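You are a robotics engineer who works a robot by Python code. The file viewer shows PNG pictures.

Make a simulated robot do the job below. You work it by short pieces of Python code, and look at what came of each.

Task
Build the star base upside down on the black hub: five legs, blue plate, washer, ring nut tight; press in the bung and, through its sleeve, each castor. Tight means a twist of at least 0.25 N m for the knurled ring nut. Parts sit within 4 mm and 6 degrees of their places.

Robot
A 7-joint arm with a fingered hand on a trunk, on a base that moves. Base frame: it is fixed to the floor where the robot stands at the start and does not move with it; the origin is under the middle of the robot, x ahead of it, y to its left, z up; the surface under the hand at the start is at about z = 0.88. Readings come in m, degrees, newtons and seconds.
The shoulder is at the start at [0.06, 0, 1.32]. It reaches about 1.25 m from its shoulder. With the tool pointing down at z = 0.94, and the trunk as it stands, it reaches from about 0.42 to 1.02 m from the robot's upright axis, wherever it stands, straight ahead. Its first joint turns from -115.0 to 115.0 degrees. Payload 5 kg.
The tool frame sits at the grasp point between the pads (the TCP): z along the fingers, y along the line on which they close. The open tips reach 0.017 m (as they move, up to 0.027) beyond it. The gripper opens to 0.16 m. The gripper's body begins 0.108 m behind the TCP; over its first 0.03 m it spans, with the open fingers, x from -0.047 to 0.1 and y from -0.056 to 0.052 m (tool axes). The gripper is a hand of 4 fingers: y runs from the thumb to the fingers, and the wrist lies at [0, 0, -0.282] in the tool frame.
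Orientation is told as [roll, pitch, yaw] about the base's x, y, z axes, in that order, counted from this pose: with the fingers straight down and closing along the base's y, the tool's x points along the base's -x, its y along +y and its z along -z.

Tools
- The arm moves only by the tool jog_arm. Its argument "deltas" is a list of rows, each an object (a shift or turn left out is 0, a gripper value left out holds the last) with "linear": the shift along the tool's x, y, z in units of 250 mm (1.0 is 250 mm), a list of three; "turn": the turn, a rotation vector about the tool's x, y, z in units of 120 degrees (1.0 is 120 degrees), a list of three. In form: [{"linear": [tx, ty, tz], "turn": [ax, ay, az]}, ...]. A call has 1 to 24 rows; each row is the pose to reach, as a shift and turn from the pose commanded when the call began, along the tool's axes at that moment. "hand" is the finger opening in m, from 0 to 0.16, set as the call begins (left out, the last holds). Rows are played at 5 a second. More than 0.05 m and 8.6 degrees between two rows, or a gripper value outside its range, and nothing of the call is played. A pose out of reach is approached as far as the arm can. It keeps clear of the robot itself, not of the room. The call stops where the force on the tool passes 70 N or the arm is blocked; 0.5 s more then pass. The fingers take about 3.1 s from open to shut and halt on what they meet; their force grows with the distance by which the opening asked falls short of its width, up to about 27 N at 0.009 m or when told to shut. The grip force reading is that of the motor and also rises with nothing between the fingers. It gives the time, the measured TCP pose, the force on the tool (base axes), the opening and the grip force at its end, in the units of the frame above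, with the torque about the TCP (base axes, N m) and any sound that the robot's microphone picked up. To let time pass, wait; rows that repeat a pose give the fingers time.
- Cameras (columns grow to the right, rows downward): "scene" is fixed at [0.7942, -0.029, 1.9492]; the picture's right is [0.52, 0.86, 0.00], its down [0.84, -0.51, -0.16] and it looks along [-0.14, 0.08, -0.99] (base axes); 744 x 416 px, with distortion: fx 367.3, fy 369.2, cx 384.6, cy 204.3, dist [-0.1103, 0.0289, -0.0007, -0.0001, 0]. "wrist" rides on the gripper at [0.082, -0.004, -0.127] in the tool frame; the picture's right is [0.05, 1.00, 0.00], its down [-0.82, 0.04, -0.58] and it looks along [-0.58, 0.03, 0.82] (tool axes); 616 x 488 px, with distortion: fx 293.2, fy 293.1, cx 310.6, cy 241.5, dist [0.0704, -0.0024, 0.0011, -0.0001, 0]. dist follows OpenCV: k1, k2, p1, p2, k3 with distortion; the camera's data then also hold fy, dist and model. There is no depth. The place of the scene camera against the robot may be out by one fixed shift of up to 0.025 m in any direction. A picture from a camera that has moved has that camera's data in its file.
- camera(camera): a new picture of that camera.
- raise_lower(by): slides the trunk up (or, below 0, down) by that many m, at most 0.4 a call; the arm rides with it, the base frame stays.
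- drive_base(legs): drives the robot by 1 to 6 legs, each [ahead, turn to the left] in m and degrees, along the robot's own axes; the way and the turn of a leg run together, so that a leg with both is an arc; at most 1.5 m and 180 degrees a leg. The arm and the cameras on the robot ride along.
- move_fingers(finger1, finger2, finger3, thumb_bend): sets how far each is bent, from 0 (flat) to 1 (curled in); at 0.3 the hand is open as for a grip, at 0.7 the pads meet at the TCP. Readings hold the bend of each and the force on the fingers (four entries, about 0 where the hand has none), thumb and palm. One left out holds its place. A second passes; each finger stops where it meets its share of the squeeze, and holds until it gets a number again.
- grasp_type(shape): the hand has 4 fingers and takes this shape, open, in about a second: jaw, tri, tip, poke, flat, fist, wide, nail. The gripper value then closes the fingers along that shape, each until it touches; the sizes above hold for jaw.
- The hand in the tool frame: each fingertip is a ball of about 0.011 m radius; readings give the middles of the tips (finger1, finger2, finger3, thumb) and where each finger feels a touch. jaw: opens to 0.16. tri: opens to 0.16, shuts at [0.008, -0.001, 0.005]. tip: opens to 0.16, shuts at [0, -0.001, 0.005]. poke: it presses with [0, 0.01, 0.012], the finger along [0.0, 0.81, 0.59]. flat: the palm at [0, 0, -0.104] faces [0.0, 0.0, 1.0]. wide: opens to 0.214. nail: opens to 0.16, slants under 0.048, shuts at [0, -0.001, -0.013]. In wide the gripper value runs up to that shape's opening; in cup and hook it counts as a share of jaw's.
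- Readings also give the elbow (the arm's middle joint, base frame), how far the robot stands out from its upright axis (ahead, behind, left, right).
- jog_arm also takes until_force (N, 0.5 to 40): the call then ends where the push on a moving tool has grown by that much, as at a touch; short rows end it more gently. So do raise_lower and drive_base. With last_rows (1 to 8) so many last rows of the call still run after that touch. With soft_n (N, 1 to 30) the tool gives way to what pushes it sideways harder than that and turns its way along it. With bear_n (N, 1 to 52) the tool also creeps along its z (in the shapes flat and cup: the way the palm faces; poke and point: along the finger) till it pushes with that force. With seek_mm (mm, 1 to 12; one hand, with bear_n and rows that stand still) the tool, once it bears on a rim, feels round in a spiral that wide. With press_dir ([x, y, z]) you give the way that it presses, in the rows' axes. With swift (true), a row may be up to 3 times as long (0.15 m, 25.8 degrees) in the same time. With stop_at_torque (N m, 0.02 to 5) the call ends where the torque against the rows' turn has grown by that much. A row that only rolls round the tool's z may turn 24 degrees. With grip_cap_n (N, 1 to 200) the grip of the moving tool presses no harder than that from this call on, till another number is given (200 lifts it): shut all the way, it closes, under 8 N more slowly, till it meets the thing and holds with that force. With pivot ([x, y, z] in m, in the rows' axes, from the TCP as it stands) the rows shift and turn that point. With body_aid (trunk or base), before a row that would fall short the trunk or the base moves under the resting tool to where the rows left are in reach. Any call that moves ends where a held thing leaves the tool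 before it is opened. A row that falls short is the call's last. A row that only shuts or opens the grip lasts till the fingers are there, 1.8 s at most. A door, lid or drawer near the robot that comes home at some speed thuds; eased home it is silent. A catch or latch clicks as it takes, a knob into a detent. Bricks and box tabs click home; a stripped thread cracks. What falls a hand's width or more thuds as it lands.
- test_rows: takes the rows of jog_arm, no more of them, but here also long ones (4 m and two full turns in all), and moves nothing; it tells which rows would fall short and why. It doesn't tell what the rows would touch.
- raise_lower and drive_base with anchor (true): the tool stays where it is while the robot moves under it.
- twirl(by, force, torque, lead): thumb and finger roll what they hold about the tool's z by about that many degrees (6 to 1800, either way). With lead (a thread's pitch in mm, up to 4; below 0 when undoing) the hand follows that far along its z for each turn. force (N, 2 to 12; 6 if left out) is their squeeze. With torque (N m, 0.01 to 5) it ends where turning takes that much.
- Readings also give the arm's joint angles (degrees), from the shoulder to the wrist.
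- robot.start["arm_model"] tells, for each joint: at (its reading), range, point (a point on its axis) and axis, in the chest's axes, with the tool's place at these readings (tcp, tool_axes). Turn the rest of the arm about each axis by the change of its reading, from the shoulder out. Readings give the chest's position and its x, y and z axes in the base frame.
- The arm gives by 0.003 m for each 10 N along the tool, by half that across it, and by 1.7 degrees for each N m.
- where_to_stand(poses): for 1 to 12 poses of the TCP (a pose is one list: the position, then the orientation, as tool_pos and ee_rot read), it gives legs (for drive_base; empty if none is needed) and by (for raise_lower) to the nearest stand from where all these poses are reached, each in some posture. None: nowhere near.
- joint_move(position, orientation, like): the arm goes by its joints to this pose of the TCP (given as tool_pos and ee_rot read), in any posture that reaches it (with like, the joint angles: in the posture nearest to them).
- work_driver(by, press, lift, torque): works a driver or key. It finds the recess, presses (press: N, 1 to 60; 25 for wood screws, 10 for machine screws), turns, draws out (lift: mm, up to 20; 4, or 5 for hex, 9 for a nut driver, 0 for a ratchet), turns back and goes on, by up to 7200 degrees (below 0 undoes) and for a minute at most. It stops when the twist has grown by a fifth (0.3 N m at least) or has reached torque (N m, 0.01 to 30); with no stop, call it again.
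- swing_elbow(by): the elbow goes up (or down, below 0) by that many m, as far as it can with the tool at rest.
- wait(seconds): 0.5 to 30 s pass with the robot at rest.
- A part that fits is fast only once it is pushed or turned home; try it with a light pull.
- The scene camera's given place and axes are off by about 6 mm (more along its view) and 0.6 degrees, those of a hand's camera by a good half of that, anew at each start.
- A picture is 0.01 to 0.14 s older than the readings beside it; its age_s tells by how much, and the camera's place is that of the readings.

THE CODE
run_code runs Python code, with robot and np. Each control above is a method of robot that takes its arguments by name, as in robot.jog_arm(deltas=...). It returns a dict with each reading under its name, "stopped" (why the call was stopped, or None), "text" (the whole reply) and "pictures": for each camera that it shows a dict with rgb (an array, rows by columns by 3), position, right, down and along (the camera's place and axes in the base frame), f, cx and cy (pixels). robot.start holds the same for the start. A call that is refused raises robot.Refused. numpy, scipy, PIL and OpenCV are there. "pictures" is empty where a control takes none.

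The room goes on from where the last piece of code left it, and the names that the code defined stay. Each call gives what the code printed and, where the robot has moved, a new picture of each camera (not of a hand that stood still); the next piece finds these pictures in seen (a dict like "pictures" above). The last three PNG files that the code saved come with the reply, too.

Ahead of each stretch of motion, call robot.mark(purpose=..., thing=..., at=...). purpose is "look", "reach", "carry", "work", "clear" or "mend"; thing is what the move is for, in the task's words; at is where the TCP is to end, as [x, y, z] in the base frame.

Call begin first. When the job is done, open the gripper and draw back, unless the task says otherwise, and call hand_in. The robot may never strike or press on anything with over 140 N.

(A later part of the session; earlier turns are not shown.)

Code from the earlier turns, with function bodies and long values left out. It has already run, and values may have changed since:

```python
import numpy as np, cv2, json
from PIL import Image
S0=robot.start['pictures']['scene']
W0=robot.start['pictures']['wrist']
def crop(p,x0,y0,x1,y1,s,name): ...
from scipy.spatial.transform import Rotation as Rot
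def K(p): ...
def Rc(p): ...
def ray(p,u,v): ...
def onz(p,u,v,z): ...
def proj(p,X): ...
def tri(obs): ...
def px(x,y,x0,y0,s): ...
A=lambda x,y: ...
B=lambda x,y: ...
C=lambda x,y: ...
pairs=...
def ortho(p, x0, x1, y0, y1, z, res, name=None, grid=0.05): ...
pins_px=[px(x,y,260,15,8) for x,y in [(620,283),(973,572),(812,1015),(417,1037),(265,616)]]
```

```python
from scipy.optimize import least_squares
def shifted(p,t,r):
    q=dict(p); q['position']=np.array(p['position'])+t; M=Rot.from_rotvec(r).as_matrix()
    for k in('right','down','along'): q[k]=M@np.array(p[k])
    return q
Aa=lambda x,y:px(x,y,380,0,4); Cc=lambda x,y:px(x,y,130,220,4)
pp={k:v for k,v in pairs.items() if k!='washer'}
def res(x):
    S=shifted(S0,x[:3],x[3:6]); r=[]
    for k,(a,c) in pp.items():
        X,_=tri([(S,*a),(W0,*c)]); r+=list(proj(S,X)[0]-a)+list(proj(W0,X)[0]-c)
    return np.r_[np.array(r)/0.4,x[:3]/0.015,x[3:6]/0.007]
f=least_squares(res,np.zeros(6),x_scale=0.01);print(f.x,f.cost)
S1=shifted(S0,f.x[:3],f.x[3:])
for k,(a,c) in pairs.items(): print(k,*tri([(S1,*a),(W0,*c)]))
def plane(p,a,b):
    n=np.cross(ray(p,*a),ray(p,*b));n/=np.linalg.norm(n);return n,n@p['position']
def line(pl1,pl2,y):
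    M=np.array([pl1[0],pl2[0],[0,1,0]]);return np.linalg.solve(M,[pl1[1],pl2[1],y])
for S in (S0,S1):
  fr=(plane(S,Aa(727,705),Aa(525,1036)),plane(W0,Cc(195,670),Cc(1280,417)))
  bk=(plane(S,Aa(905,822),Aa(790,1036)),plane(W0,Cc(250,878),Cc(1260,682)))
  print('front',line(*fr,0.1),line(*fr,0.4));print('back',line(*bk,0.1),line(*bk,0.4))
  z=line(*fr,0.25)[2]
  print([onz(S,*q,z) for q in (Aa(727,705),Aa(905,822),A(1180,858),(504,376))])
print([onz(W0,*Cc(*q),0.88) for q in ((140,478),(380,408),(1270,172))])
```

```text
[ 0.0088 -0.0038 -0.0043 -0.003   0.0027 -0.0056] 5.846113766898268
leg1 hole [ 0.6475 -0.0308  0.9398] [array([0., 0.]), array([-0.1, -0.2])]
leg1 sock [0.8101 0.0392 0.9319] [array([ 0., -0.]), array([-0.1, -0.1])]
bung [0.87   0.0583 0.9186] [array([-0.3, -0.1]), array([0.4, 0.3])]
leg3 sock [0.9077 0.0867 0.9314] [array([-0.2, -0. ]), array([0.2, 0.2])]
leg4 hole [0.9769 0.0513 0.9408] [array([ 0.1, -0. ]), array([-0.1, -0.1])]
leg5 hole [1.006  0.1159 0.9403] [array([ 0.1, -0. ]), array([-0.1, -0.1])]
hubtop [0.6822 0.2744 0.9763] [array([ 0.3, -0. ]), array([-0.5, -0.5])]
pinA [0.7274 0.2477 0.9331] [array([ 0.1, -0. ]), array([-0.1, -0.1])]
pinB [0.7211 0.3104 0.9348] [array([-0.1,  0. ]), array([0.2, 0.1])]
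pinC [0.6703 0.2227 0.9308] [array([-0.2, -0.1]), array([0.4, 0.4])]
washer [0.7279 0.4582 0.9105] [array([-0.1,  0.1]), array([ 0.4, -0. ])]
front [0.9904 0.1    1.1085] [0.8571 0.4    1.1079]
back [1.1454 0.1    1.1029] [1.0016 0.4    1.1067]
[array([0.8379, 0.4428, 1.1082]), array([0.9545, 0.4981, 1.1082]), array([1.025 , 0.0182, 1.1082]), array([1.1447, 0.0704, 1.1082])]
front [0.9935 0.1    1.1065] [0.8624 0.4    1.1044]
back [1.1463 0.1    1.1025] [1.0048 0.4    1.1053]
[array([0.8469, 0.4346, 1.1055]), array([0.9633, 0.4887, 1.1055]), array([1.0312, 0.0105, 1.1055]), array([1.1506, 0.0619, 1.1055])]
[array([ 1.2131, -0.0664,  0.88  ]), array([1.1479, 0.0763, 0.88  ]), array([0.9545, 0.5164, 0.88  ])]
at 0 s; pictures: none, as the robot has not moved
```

```python
R0=np.diag([-1.,1,-1])
def RM(rpy): return Rot.from_euler('xyz',rpy,degrees=True).as_matrix()@R0
def RPY(R): return Rot.from_matrix(R@R0).as_euler('xyz',degrees=True)
last=robot.start
PICS=[dict(W0,tp=np.array(last['tool_pos']),tR=RM(last['ee_rot']),tips=last['fingertips'],tag='start')]
SC=[S0]
def pose(): return np.array(last['tool_pos']),RM(last['ee_rot'])
def show(r,full=False):
    ks=['t','tool_pos','ee_rot','wrist_force','wrist_torque','width','grip_force','finger forces']
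    print({k:r.get(k) for k in ks},'STOP:',r.get('stopped'))
    if full: print(r['text'])
    else:
        ex=[l for l in r['text'].split('\n') if l.split(':')[0] not in ks+['shape','bend','fingertips','joint angles','elbow','trunk travel left (down, up)','robot x, y, heading','stands out','chest position','chest axes']]
        if ex: print('  ',ex)
def snap(tag=''):
    r=robot.camera(camera='wrist'); p=r['pictures']['wrist']
    q=dict(p,tp=np.array(last['tool_pos']),tR=RM(last['ee_rot']),tips=last['fingertips'],tag=tag); PICS.append(q); print('pic',len(PICS)-1,tag); return q
def mkrows(poses,p0=None,Rr=None):
    if p0 is None: p0,Rr=pose()
    return [{'linear':[float(a) for a in Rr.T@(np.array(p)-p0)/0.25],'turn':[float(a) for a in Rot.from_matrix(Rr.T@R).as_rotvec(degrees=True)/120]} for p,R in poses]
def path(wps,v=0.04,w=7.5,ease=True,start=None,rnd=0.03):
    # wps: list of (pos,R); corners rounded, eased in and out
    p0,Ra=start if start is not None else pose()
    Ps=[p0]+[np.array(p,float) for p,_ in wps]; Rs=[Ra]+[R for _,R in wps]
    D=[];Q=[]
    for i in range(len(wps)):
        rv=Rot.from_matrix(Rs[i].T@Rs[i+1]).as_rotvec()
        L=max(np.linalg.norm(Ps[i+1]-Ps[i])/v,np.degrees(np.linalg.norm(rv))/w,1e-3)
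        n=max(2,int(np.ceil(L*40)))
        for s in np.arange(1,n+1)/n:
            D.append(Ps[i]+(Ps[i+1]-Ps[i])*s);Q.append(Rs[i]@Rot.from_rotvec(rv*s).as_matrix())
    D=np.array([p0]+D);Q=[Ra]+Q
    if len(wps)>1 and rnd>0:
        k=int(min(rnd/v*40,len(D)//2-1))
        if k>1:
            E=np.vstack([2*D[0]-D[k:0:-1],D,2*D[-1]-D[-2:-k-2:-1]]); ker=np.hanning(2*k+3)[1:-1];ker/=ker.sum()
            D=np.stack([np.convolve(E[:,j],ker,'valid') for j in range(3)],1)
    T=(len(D)-1)/40
    if ease and T>0.6:
        n=int(np.ceil(T+1.2)); wts=np.ones(n); wts[0]=wts[-1]=0.45
        if n>4: wts[-2]=0.85;wts[1]=0.85
    else: n=max(1,int(np.ceil(T-1e-6))); wts=np.ones(n)
    s=np.cumsum(wts)/wts.sum()
    return [(D[int(round(a*(len(D)-1)))],Q[int(round(a*(len(D)-1)))]) for a in s]
def jog(poses,quiet=False,**kw):
    global last
    r=robot.jog_arm(deltas=mkrows(poses),**kw); last=r
    if not quiet: show(r)
    return r
def go(wps,v=0.04,w=7.5,rnd=0.03,ease=True,**kw):
    ps=path(wps,v,w,ease,rnd=rnd)
    assert len(ps)<=24,len(ps)
    return jog(ps,**kw)
robot.mark(purpose='reach',thing='leg',at=[0.715,0.0,0.92])
r=go([([0.705,0.11,1.14],RM([0,0,13]))],hand=0.11)
print(r.keys(),r['pictures'].keys(),r['fingertips'])
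snap('way1')
r=go([([0.715,0.0,1.05],RM([0,0,23]))],hand=0.06)
print(r['fingertips'],r['bend'])
snap('hover1')
Image.fromarray(PICS[1]['rgb']).save('a.png')
```

```text
{'t': 1.5, 'tool_pos': [0.7055, 0.1106, 1.1382], 'ee_rot': [0.3, 0.1, 12.9], 'wrist_force': [-0.6, 0.2, 0.0], 'wrist_torque': [-0.04, 0.02, -0.02], 'width': 0.112, 'grip_force': 13.2, 'finger forces': [0.1, 0.0, 0.0, 0.1, 0.0, 0.0]} STOP: None
   ["joints allow a turn about the tool's z of: [310.0, -130.0]"]
dict_keys(['stopped', 'text', 't', 'tool_pos', 'ee_rot', 'wrist_force', 'wrist_torque', 'width', 'grip_force', 'shape', 'bend', 'finger forces', 'fingertips', 'joint angles', 'elbow', "joints allow a turn about the tool's z of", 'trunk travel left (down, up)', 'robot x, y, heading', 'stands out', 'chest position', 'chest axes', 'pictures']) dict_keys([]) [[0.0291, 0.0638, 0.0059], [-0.0002, 0.0643, 0.0065], [-0.03, 0.0644, 0.0057], [0.0, -0.0703, 0.0052]]
pic 1 way1
{'t': 3.0, 'tool_pos': [0.7159, -0.0012, 1.0514], 'ee_rot': [-0.1, 0.0, 23.0], 'wrist_force': [0.1, -0.6, 0.2], 'wrist_torque': [0.02, 0.0, -0.01], 'width': 0.0631, 'grip_force': 11.0, 'finger forces': [0.0, 0.0, 0.0, 0.0, 0.1, 0.1]} STOP: None
   ["joints allow a turn about the tool's z of: [340.0, -110.0]"]
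[[0.0293, 0.0401, 0.0062], [-0.0002, 0.0406, 0.006], [-0.0304, 0.0395, 0.0058], [0.0003, -0.0462, 0.0041]] [0.55, 0.55, 0.55, 0.53]
pic 2 hover1
at 3 s; pictures: scene, wrist, a.png
```

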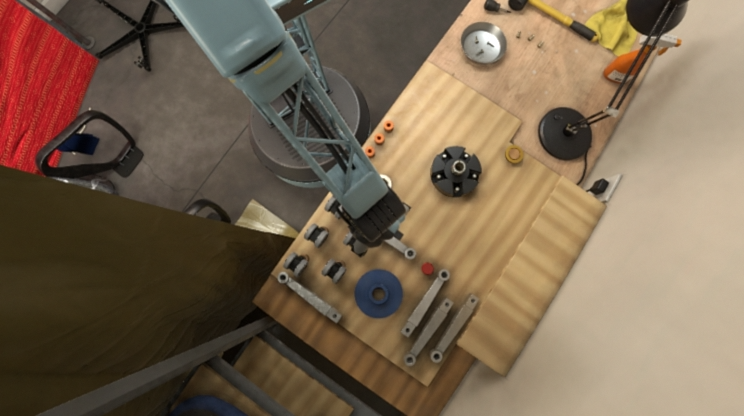

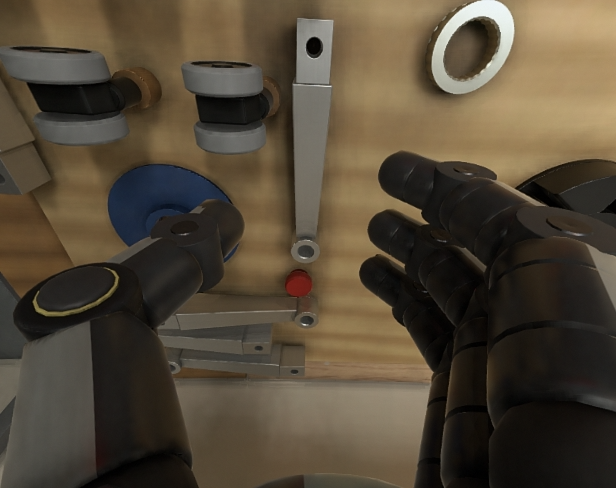

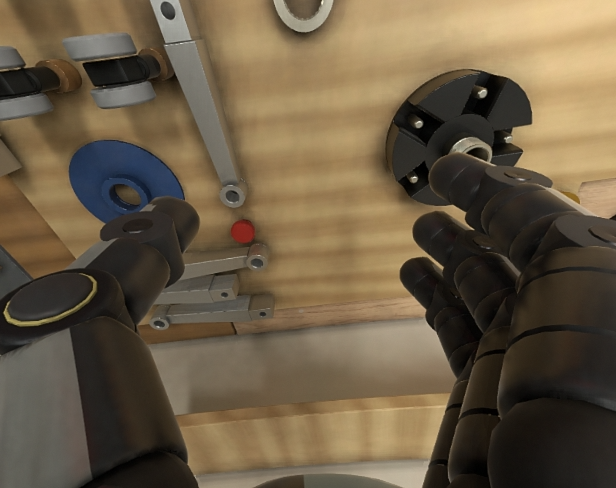

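```python
SC.append(seen['scene'])
for p in PICS:
    print(p['tR'].T@(p['position']-p['tp']), (p['tR'].T@Rc(p)).T.ravel())
print(last['text'])
crop(PICS[1],130,0,330,340,4,'a.png')
crop(PICS[1],370,50,550,220,7,'b.png')
crop(PICS[2],150,0,370,390,4,'c.png')
```

```text
[ 0.0841 -0.004  -0.1264] [ 0.0519  0.9987  0.001  -0.8149  0.0429 -0.5781 -0.5773  0.0292  0.816 ]
[ 0.0835 -0.0044 -0.1286] [ 0.0533  0.9985  0.002  -0.8156  0.0447 -0.577  -0.5763  0.0291  0.8167]
[ 0.0847 -0.0047 -0.1271] [ 0.0512  0.9987 -0.0001 -0.8161  0.0418 -0.5764 -0.5756  0.0298  0.8171]
t: 3.0
tool_pos: [0.7159, -0.0012, 1.0514]
ee_rot: [-0.1, 0.0, 23.0]
wrist_force: [0.1, -0.6, 0.2]
wrist_torque: [0.02, 0.0, -0.01]
width: 0.0631
grip_force: 11.0
shape: jaw
bend: [0.55, 0.55, 0.55, 0.53]
finger forces: [0.0, 0.0, 0.0, 0.0, 0.1, 0.1]
fingertips: [[0.0293, 0.0401, 0.0062], [-0.0002, 0.0406, 0.006], [-0.0304, 0.0395, 0.0058], [0.0003, -0.0462, 0.0041]]
joint angles: [8.8, 39.7, 11.4, 104.8, -12.3, 36.7, -103.0]
elbow: [0.4066, -0.0442, 1.6789]
joints allow a turn about the tool's z of: [340.0, -110.0]
trunk travel left (down, up): [-0.675, 0.315]
robot x, y, heading: [-0.0018, 0.0015, 0.1]
stands out: [0.776, 0.31, 0.35, 0.35]
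chest position: [0.0005, 0.0009, 1.319]
chest axes: [[1.0, 0.0001, -0.0002], [-0.0001, 1.0, 0.0], [0.0002, 0.0, 1.0]]
at 3 s; pictures: a.png, b.png, c.png
```

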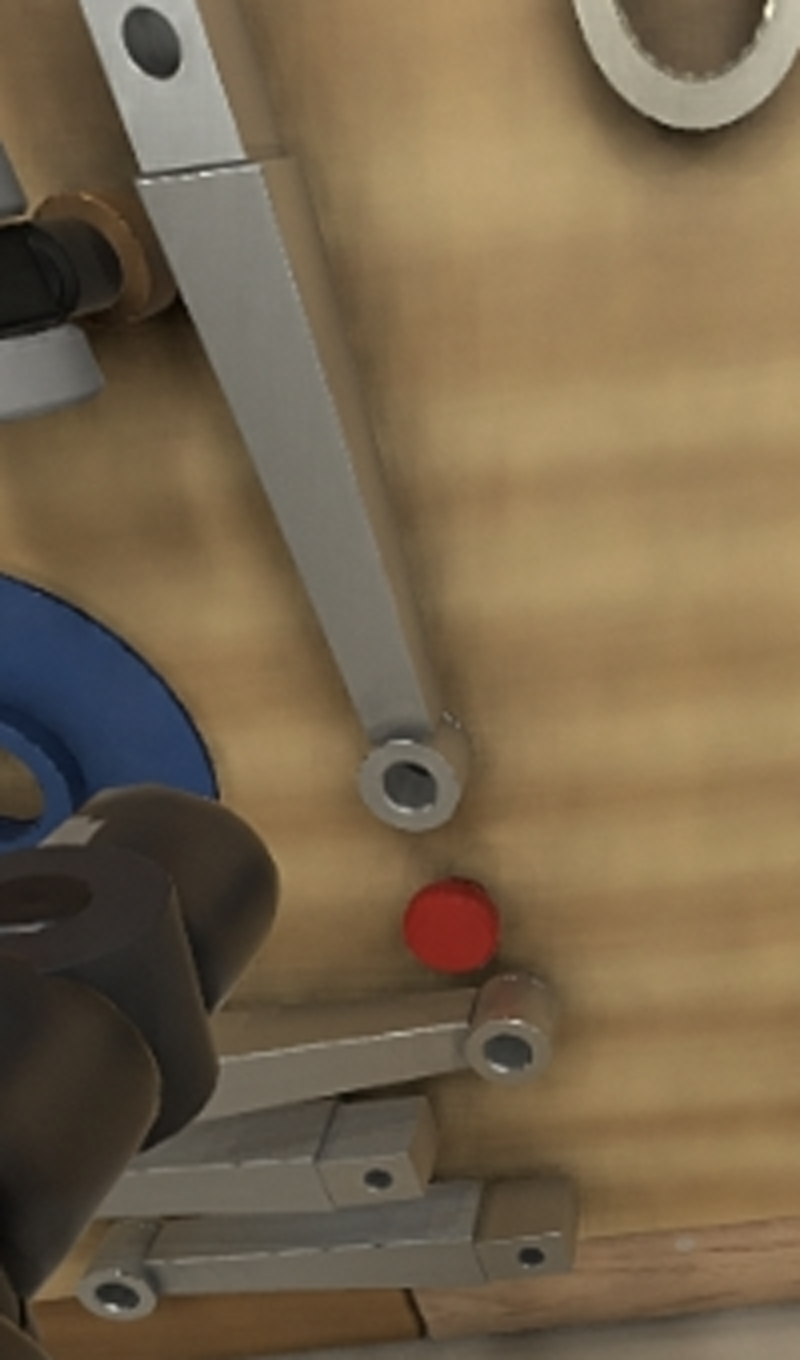

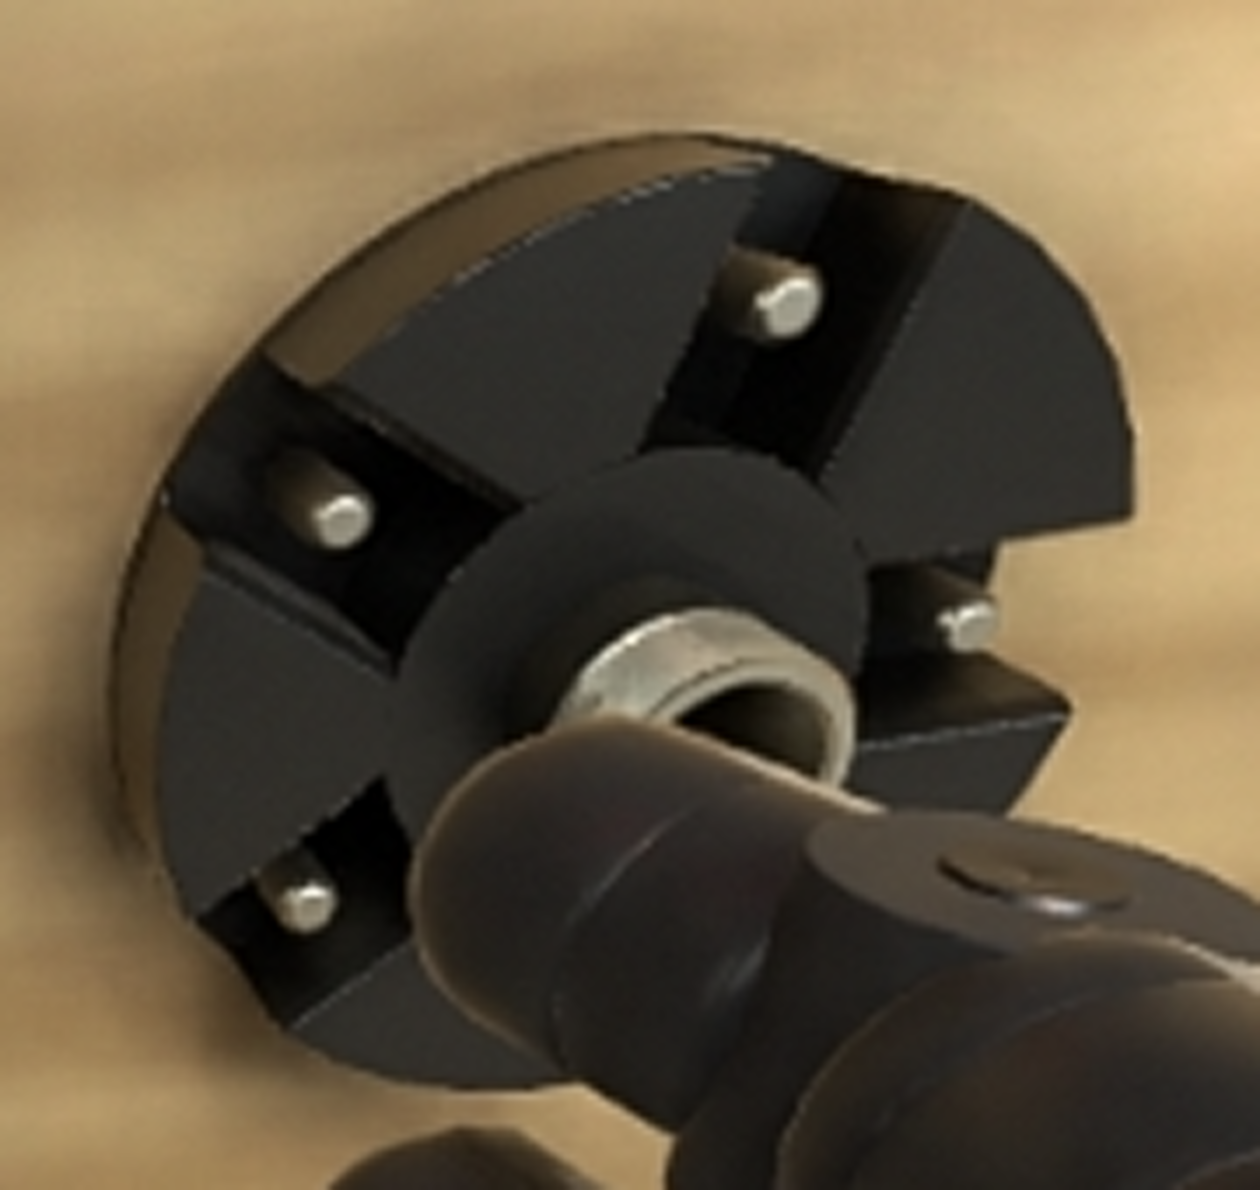

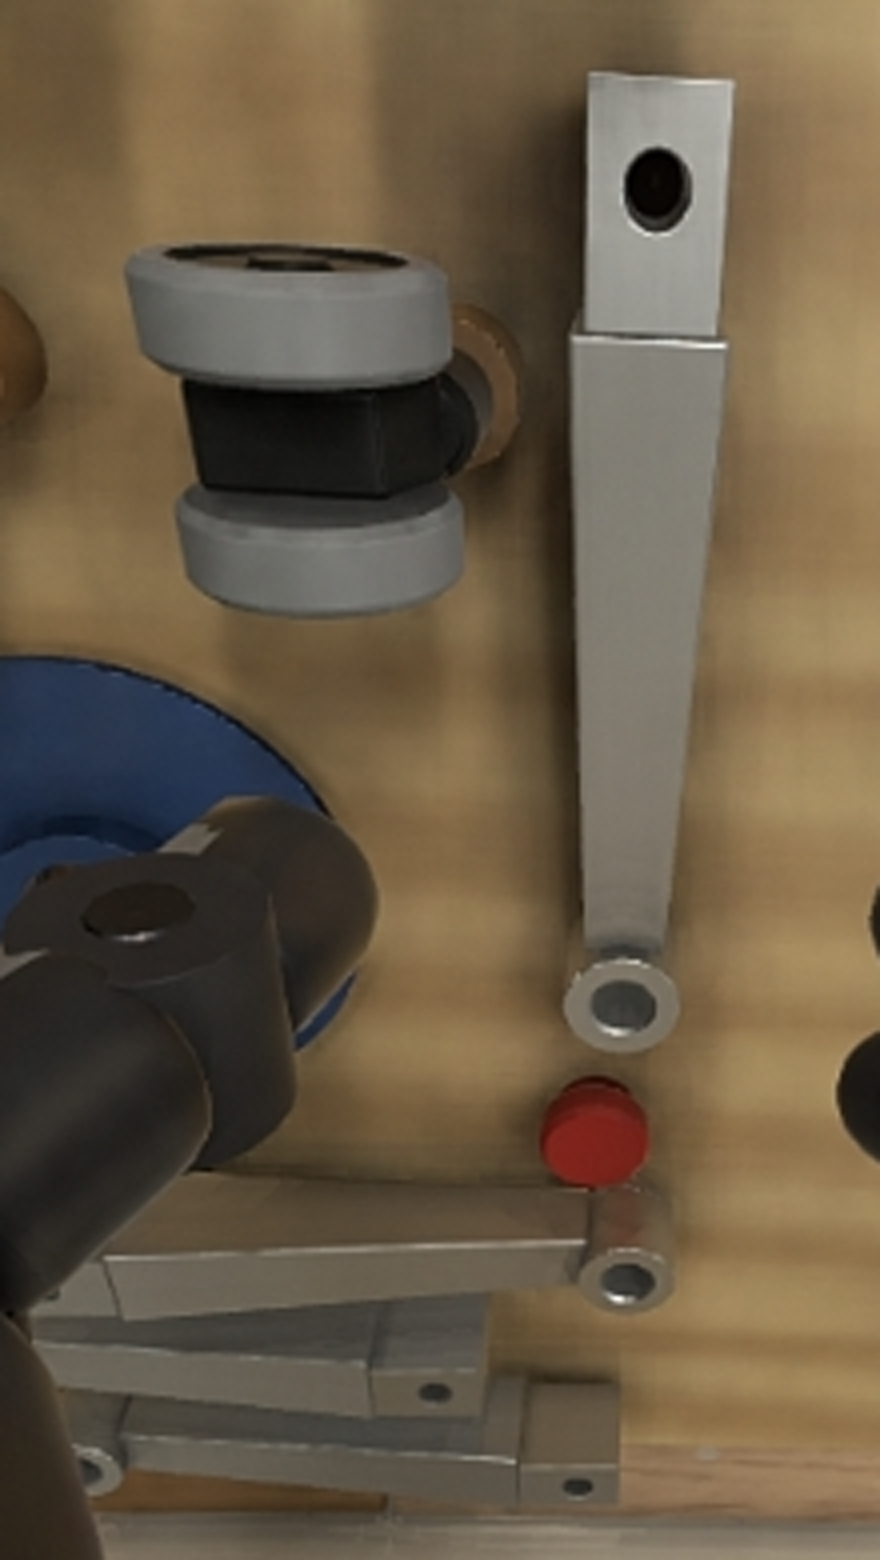

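```python
OBS={}  # name -> list of (camkey,u,v); camkey 'S' or wrist picture index
def add(name,key,uv): OBS.setdefault(name,[]); OBS[name]=[o for o in OBS[name] if o[0]!=key]+[(key,float(uv[0]),float(uv[1]))]
for n,k in [('L1h','leg1 hole'),('L1s','leg1 sock'),('L3s','leg3 sock'),('L4h','leg4 hole'),('L5h','leg5 hole'),('hubtop','hubtop'),('washer','washer')]:
    add(n,'S',pairs[k][0]); add(n,0,pairs[k][1])
for n,uv in zip(['p186','p114','p42','p330','p257'],pins_px): add(n,0,uv)
P1a=lambda x,y:px(x,y,130,0,4);P1b=lambda x,y:px(x,y,370,50,7);P2=lambda x,y:px(x,y,150,0,4)
for n,q in dict(L1h=(153,42),L1s=(409,785),L3s=(508,1051),L4h=(377,1179),L5h=(531,1256),L5s=(118,1296),spot=(685,1243),L1c=(137,181),L1d=(260,166)).items(): add(n,1,P1a(*q))
for n,q in dict(p186=(787,303),p257=(342,517),p330=(309,903),p114=(972,624)).items(): add(n,1,P1b(*q))
for n,q in dict(L1h=(657,191),L1s=(622,1005),L3s=(628,1281),L4h=(435,1392),L5h=(577,1486),spot=(707,1453),L1c=(571,335),L1d=(727,344),L1a=(588,73),L1b=(734,81)).items(): add(n,2,P2(*q))
W0b=lambda x,y:px(x,y,0,0,6)
for n,q in dict(L1a=(120,203),L1b=(235,145),L1c=(315,457),L1d=(443,396),L1h=(258,278),L1s=(968,1163)).items(): add(n,0,W0b(*q))
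add('spot',0,Cc(577,284)); add('L3s',0,Cc(310,122));add('L4h',0,Cc(241,258));add('L5h',0,Cc(402,308));add('L5s','S',A(1057,939))
add('hubtop',0,px(640,792,260,15,8))
# pin centroids in the scene picture
def blob(p,u,v,r=3,dark=False):
    g=p['rgb'].astype(float).mean(2)
    for _ in range(3):
        x0,y0=int(round(u)),int(round(v)); w=g[y0-r:y0+r+1,x0-r:x0+r+1].copy()
        if dark: w=-w
        w=np.clip(w-(w.max()*0.6+w.min()*0.4 if False else (w.max()+np.median(w))/2),0,None)
        yy,xx=np.mgrid[y0-r:y0+r+1,x0-r:x0+r+1]; u,v=(w*xx).sum()/w.sum(),(w*yy).sum()/w.sum()
    return u,v
Sx=SC[1]
for n in ['p186','p114','p42','p330','p257']:
    X=onz(W0,*OBS[n][0][1:],0.93); uv=proj(S1,X)[0]; b=blob(Sx,*uv); print(n,uv,b); add(n,'S',b)
CAL=dict(he=np.zeros(6),sc=np.zeros(6),pp={})
def corr(p,he=None,d=None):
    he=CAL['he'] if he is None else he
    q=dict(p); R=Rc(p); pos=np.array(p['position'])+R@he[:3]; R=R@Rot.from_rotvec(he[3:]).as_matrix()
    if d is not None: pos=pos+d[:3]; R=Rot.from_rotvec(d[3:]).as_matrix()@R
    q['position']=pos;q['right'],q['down'],q['along']=R.T; return q
def cam(k,p=None):
    if k=='S': return shifted(p or S0,CAL['sc'][:3],CAL['sc'][3:])
    return corr(PICS[k],None,CAL['pp'].get(k))
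def fproj(p,X):
    c=(np.atleast_2d(X)-p['position'])@Rc(p)
    x=c[:,0]/c[:,2];y=c[:,1]/c[:,2];k1,k2,p1,p2,k3=p['dist'];r2=x*x+y*y;g=1+k1*r2+k2*r2*r2
    return np.stack([p['f']*(x*g+2*p1*x*y+p2*(r2+2*x*x))+p['cx'],p.get('fy',p['f'])*(y*g+p1*(r2+2*y*y)+2*p2*x*y)+p['cy']],1)
PT={}
def BA(sp=0.0004,sr=0.0008,extra=None,verbose=True):
    names=[n for n in OBS if len(OBS[n])>1]; keys=sorted({o[0] for n in names for o in OBS[n] if o[0]!='S'})
    X0=np.array([tri([(cam(k),u,v) for k,u,v in OBS[n]])[0] for n in names])
    idx={k:([i for i,n in enumerate(names) for o in OBS[n] if o[0]==k],np.array([o[1:] for n in names for o in OBS[n] if o[0]==k])) for k in keys+['S']}
    nk=len(keys)
    def unpack(x): return x[:6],x[6:12],x[12:12+6*nk].reshape(-1,6),x[12+6*nk:].reshape(-1,3)
    def res(x,rep=False):
        he,sc,d,X=unpack(x); r=[]
        for j,k in enumerate(keys+['S']):
            c=shifted(S0,sc[:3],sc[3:]) if k=='S' else corr(PICS[k],he,d[j])
            e=fproj(c,X[idx[k][0]])-idx[k][1]; r.append(e.ravel()/(0.25 if k=='S' else 0.3))
            if rep: print(k,'rms %.2f'%np.sqrt((e**2).mean()),[(names[i],np.round(a,1)) for i,a in zip(idx[k][0],e) if np.abs(a).max()>0.6])
        r+=[he[:3]/0.002,he[3:]/0.004,sc[:3]/0.013,sc[3:]/0.007,d[:,:3].ravel()/sp,d[:,3:].ravel()/sr]
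        if extra: r.append(extra(he,dict(zip(names,X))))
        return np.concatenate(r)
    x0=np.r_[CAL['he'],CAL['sc'],np.zeros(6*nk),X0.ravel()]
    f=least_squares(res,x0,x_scale=0.001,loss='soft_l1',f_scale=2)
    he,sc,d,X=unpack(f.x); CAL['he']=he;CAL['sc']=sc;CAL['pp']=dict(zip(keys,d))
    sd=np.sqrt(np.diag(np.linalg.inv(f.jac.T@f.jac))); sX=unpack(sd)[3]
    PT.update(zip(names,X))
    if verbose:
        res(f.x,True); print('cost',f.cost,'he',he,sd[:6],'\nsc',sc); print(np.round(d*1000,2))
        for n,a,s in zip(names,X,sX): print(n,a,np.round(s*1000,1))
BA()
```

```text
p186 [444.1803 155.8868] (np.float64(443.96969696969705), np.float64(155.37987012987014))
p114 [465.8681 155.4215] (np.float64(466.028067361668), np.float64(154.9390537289495))
p42 [474.1533 175.9268] (np.float64(474.1401869158878), np.float64(175.3524699599466))
p330 [457.0176 189.2567] (np.float64(456.8061728395061), np.float64(188.55679012345678))
p257 [438.2549 176.447 ] (np.float64(438.2807017543859), np.float64(175.95488721804512))
0 rms 0.11 []
1 rms 0.14 []
2 rms 0.13 []
S rms 0.13 []
cost 13.441756532292372 he [-0.0003 -0.0004 -0.0002  0.0025  0.0027  0.0012] [0.0017 0.0019 0.0019 0.0037 0.0025 0.003 ] 
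sc [ 0.0055 -0.0033  0.0009 -0.0047 -0.0018 -0.0057]
[[ 0.15  0.1  -0.    0.17 -0.3   0.11]
 [-0.5  -0.24 -0.04 -0.15  0.58 -0.58]
 [ 0.29  0.13  0.04  0.03 -0.17  0.48]]
L1h [ 0.647  -0.0323  0.9354] [2.1 1.8 2.5]
L1s [0.8109 0.0386 0.9284] [1.8 1.6 2.5]
L3s [0.9097 0.0874 0.9279] [1.7 1.5 2.7]
L4h [0.9803 0.0499 0.9349] [1.7 1.5 2.8]
L5h [1.0098 0.1156 0.9341] [1.7 1.5 2.9]
hubtop [0.6818 0.2767 0.9685] [2.1 1.8 3.2]
washer [0.7284 0.4623 0.9043] [2.4 2.5 4. ]
p186 [0.6273 0.271  0.9273] [2.2 1.9 2.7]
p114 [0.6592 0.3261 0.9276] [2.2 1.9 2.8]
p42 [0.7219 0.3127 0.9283] [2.2 1.8 3.4]
p330 [0.7282 0.2489 0.928 ] [2.  1.7 2.7]
p257 [0.6695 0.2234 0.928 ] [2.1 1.8 2.6]
L5s [ 1.0831 -0.0469  0.9289] [2.1 1.7 3.3]
spot [1.0434 0.189  0.8812] [2.1 1.6 3.3]
L1c [ 0.6731 -0.037   0.9335] [2.  1.8 2.5]
L1d [ 0.6618 -0.0107  0.934 ] [2.  1.8 2.4]
L1a [ 0.6385 -0.049   0.9347] [2.1 1.9 2.5]
L1b [ 0.6289 -0.0273  0.9345] [2.1 1.9 2.5]
at 3 s; pictures: none, as the robot has not moved
```

```python
def zunder(k,X,uv):
    c=cam(k); f=least_squares(lambda z:fproj(c,[X[0],X[1],z[0]])[0]-uv,[0.9]); return f.x[0],f.fun
print(zunder(0,PT['L1b'],W0b(375,152)),zunder(0,PT['L1d'],W0b(545,378)),zunder(1,PT['L1d'],P1a(292,156)))
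def draw(k,pts=(),lines=(),box=None,s=3,name='a.png',c=None,col=(0,255,0)):
    c=c or cam(k); im=c['rgb']; x0,y0,x1,y1=box or (0,0,im.shape[1],im.shape[0])
    a=cv2.resize(np.ascontiguousarray(im[y0:y1,x0:x1]),None,fx=s,fy=s,interpolation=cv2.INTER_CUBIC)
    T=lambda X:((fproj(c,X)-[x0,y0]+.5)*s-.5)
    for X in pts:
        q=T(X)[0]; cv2.drawMarker(a,(int(round(q[0])),int(round(q[1]))),(255,0,255),cv2.MARKER_CROSS,9,1)
    for L in lines: cv2.polylines(a,[np.round(T(L)*16).astype(np.int32)],False,col,1,cv2.LINE_AA,4)
    if name: Image.fromarray(a).save(name)
    return a
def circ(c,r,n=(0,0,1),N=60):
    n=np.array(n,float);n/=np.linalg.norm(n);a=np.cross(n,[0.3,0.5,0.1]);a/=np.linalg.norm(a);b=np.cross(n,a);t=np.linspace(0,2*np.pi,N)
    return np.array(c)+r*(np.outer(np.cos(t),a)+np.outer(np.sin(t),b))
def ballout(c,X,r):
    d=X-c['position'];L=np.linalg.norm(d);return circ(X-d/L*r*r/L,r*np.sqrt(1-r*r/L/L),d)
p=PICS[2];c=cam(2)
draw(2,lines=[ballout(c,p['tp']+p['tR']@np.array(t),0.011) for t in p['tips']],box=(130,120,500,330),s=4)
crop(PICS[2],0,20,300,210,5,'b.png')
crop(PICS[1],0,10,200,240,6,'c.png')
```

```text
(np.float64(0.9011076165599335), array([ 0.0044, -0.1073])) (np.float64(0.9041167361779456), array([0.1285, 0.9683])) (np.float64(0.9080058959629623), array([0.1246, 1.5247]))
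at 3 s; pictures: a.png, b.png, c.png
```

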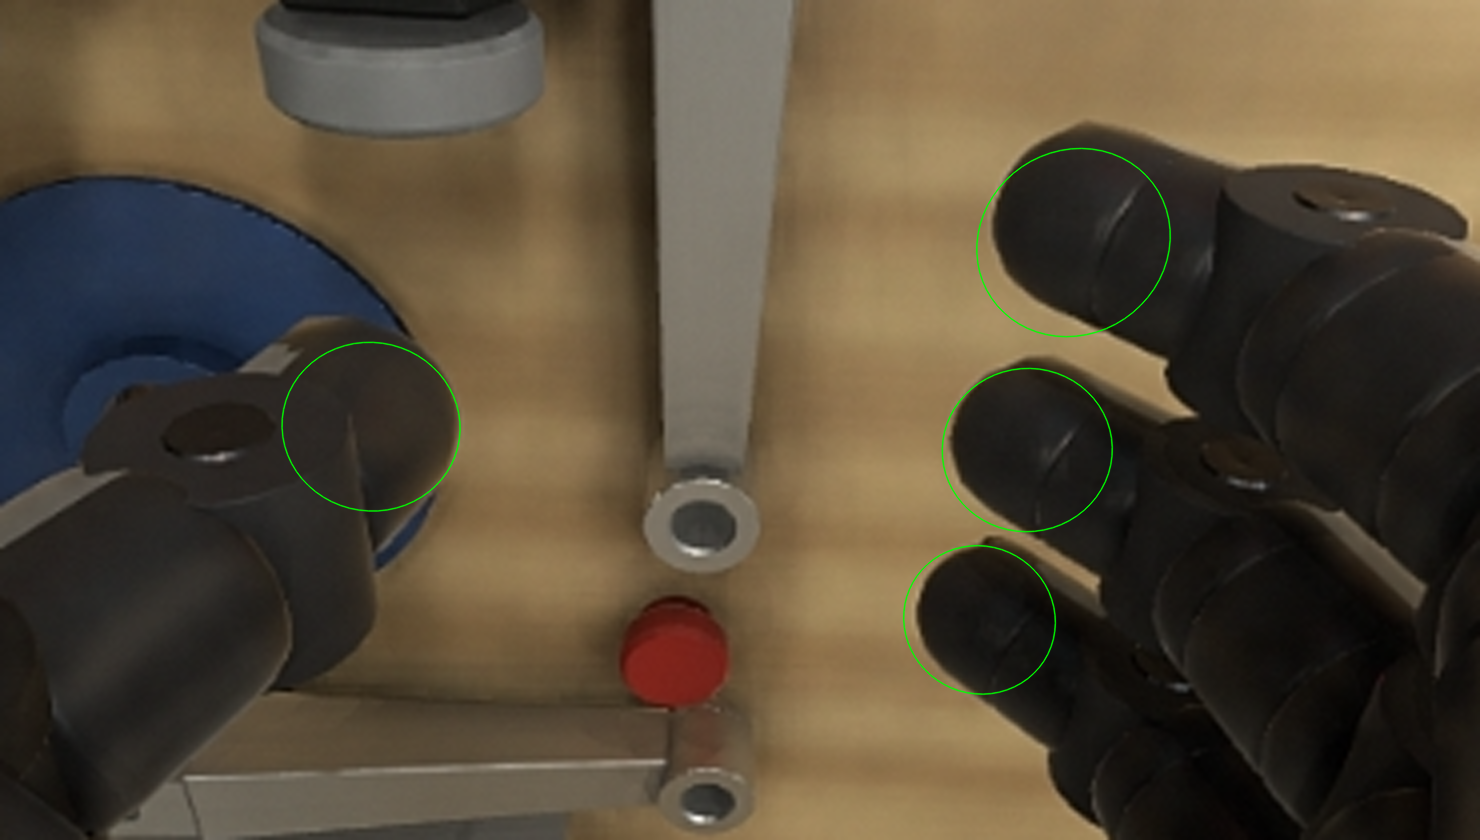

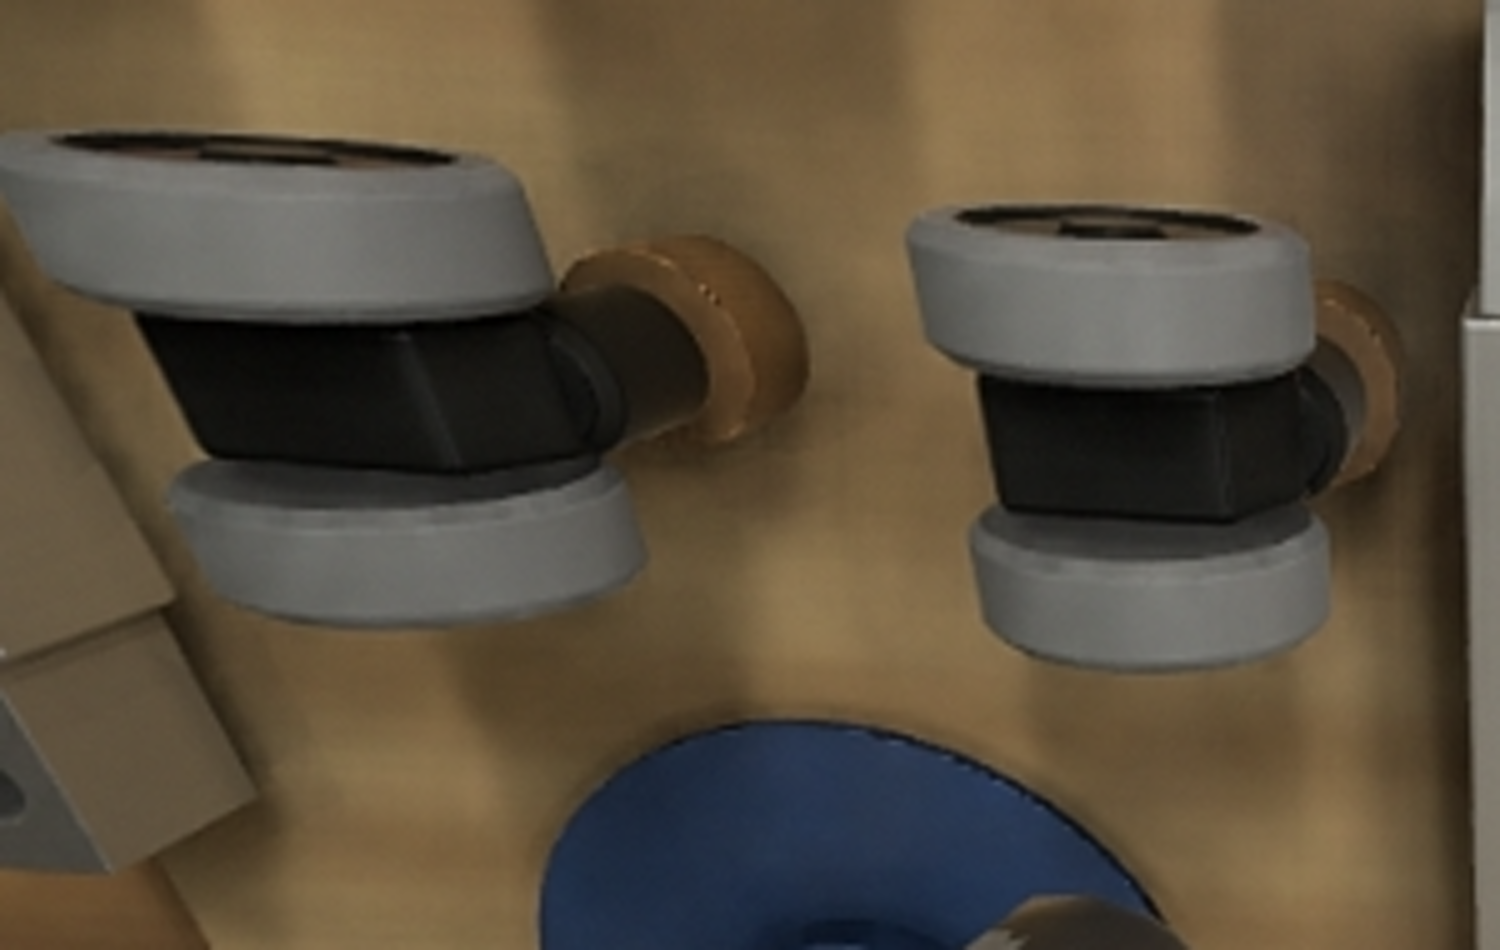

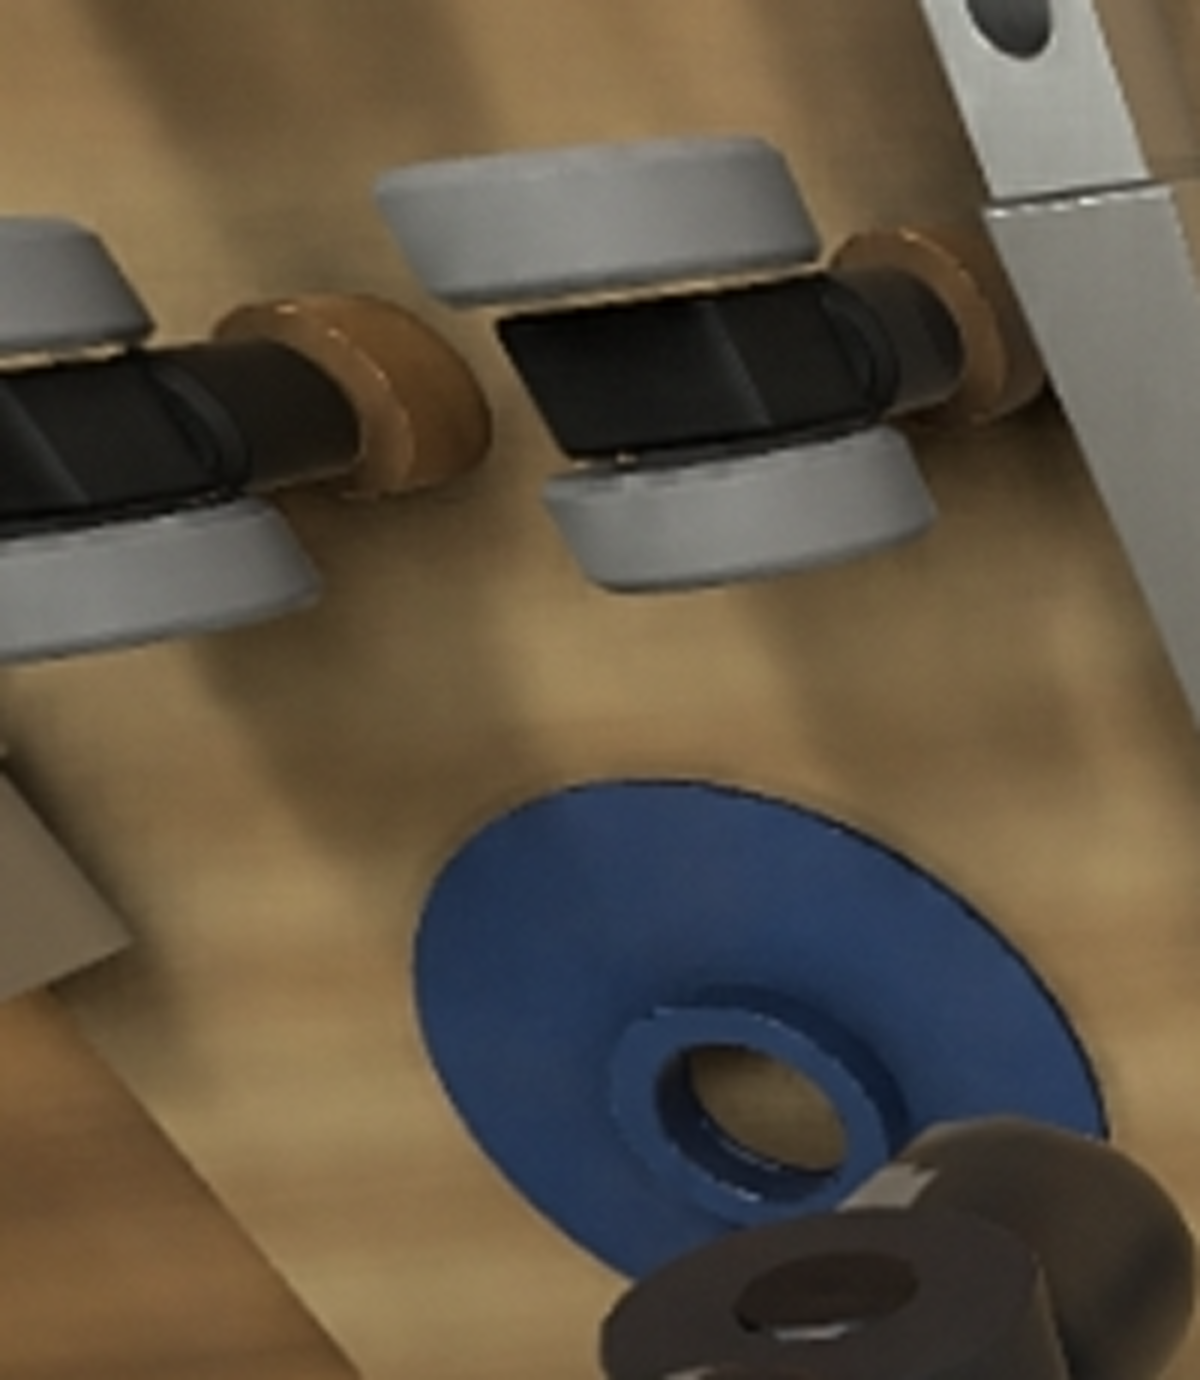

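```python
nh=np.array([np.cos(np.radians(23.5)),np.sin(np.radians(23.5)),0]);th=np.array([-nh[1],nh[0],0]);ez=np.array([0,0,1.])
def nt(X): return np.array([np.dot(X,nh),np.dot(X,th),X[2]])
def fromnt(n,t,z): return n*nh+t*th+z*ez
b=lambda x,y:px(x,y,0,20,5);c_=lambda x,y:px(x,y,0,10,6)
for n,q2,q1 in [('C2a',(980,378),(498,322)),('C2b',(1218,392),(708,302)),('C2c',(1228,518),(768,425)),('C2d',(1003,508),(568,455))]:
    X,e=tri([(cam(2),*b(*q2)),(cam(1),*c_(*q1))]);print(n,X,nt(X),e)
for n in ['L1h','L1s','L3s','L4h','L5h','L5s','hubtop','washer']: print(n,nt(PT[n]))
# wheel model overlay
def wheels(n,t,z,r=0.025,w=(0.011,0.025)):
    return [circ(fromnt(n+s*a,t,z),r,nh) for s in(-1,1) for a in w]
L=wheels(0.6115,-0.343,0.96)
a=draw(2,lines=L,box=(140,30,330,200),s=5,name=None);b2=draw(1,lines=L,box=(30,0,220,170),s=5,name=None)
Image.fromarray(np.hstack([a,b2])).save('a.png')
```

```text
C2a [ 0.7034 -0.0909  0.9621] [ 0.6088 -0.3639  0.9621] [array([ 0.2, -0.4]), array([-0. ,  0.3])]
C2b [ 0.6912 -0.0628  0.9632] [ 0.6088 -0.3332  0.9632] [array([-0.1,  0.4]), array([ 0. , -0.3])]
C2c [ 0.7053 -0.0568  0.9627] [ 0.6241 -0.3333  0.9627] [array([ 0.1, -0.2]), array([-0. ,  0.2])]
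C2d [ 0.7184 -0.0848  0.9615] [ 0.625  -0.3643  0.9615] [array([ 0.1, -0.1]), array([-0. ,  0.1])]
L1h [ 0.5805 -0.2876  0.9354]
L1s [ 0.759  -0.288   0.9284]
L3s [ 0.8691 -0.2826  0.9279]
L4h [ 0.9189 -0.3451  0.9349]
L5h [ 0.9721 -0.2966  0.9341]
L5s [ 0.9746 -0.4749  0.9289]
hubtop [ 0.7356 -0.0181  0.9685]
washer [0.8523 0.1335 0.9043]
at 3 s; pictures: a.png
```

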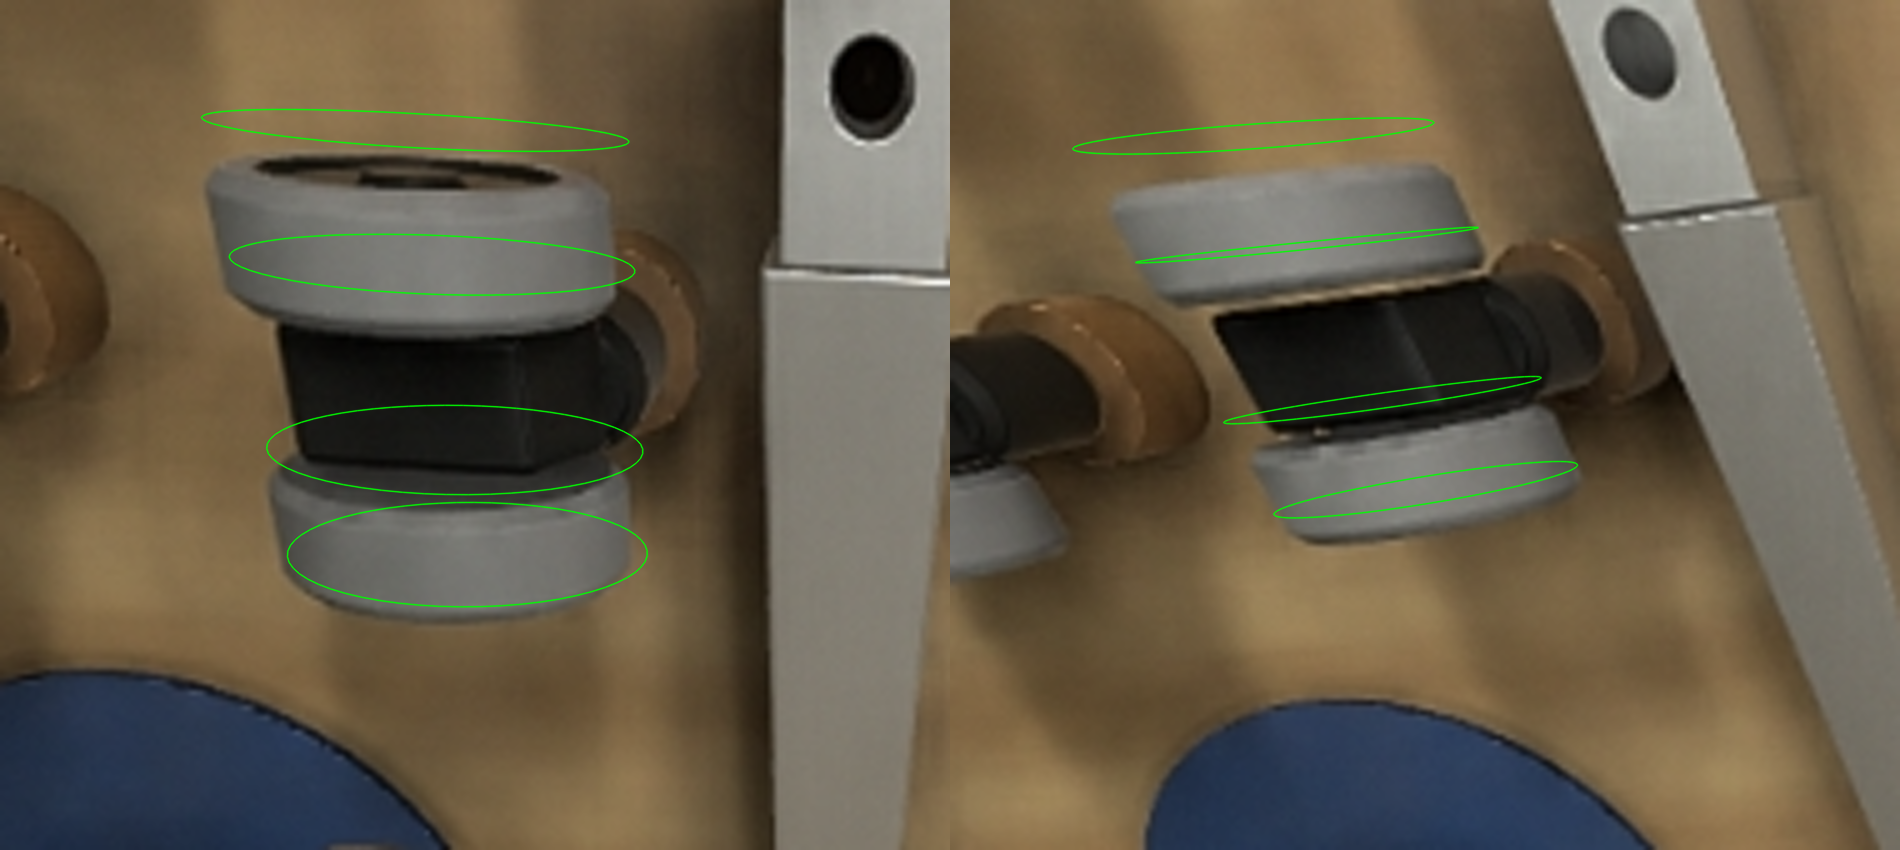

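```python
crop(SC[1],470,80,560,180,10,'a.png')
crop(W0,460,60,590,150,10,'b.png')
crop(PICS[2],150,280,340,385,8,'c.png')
```

```text
at 3 s; pictures: a.png, b.png, c.png
```

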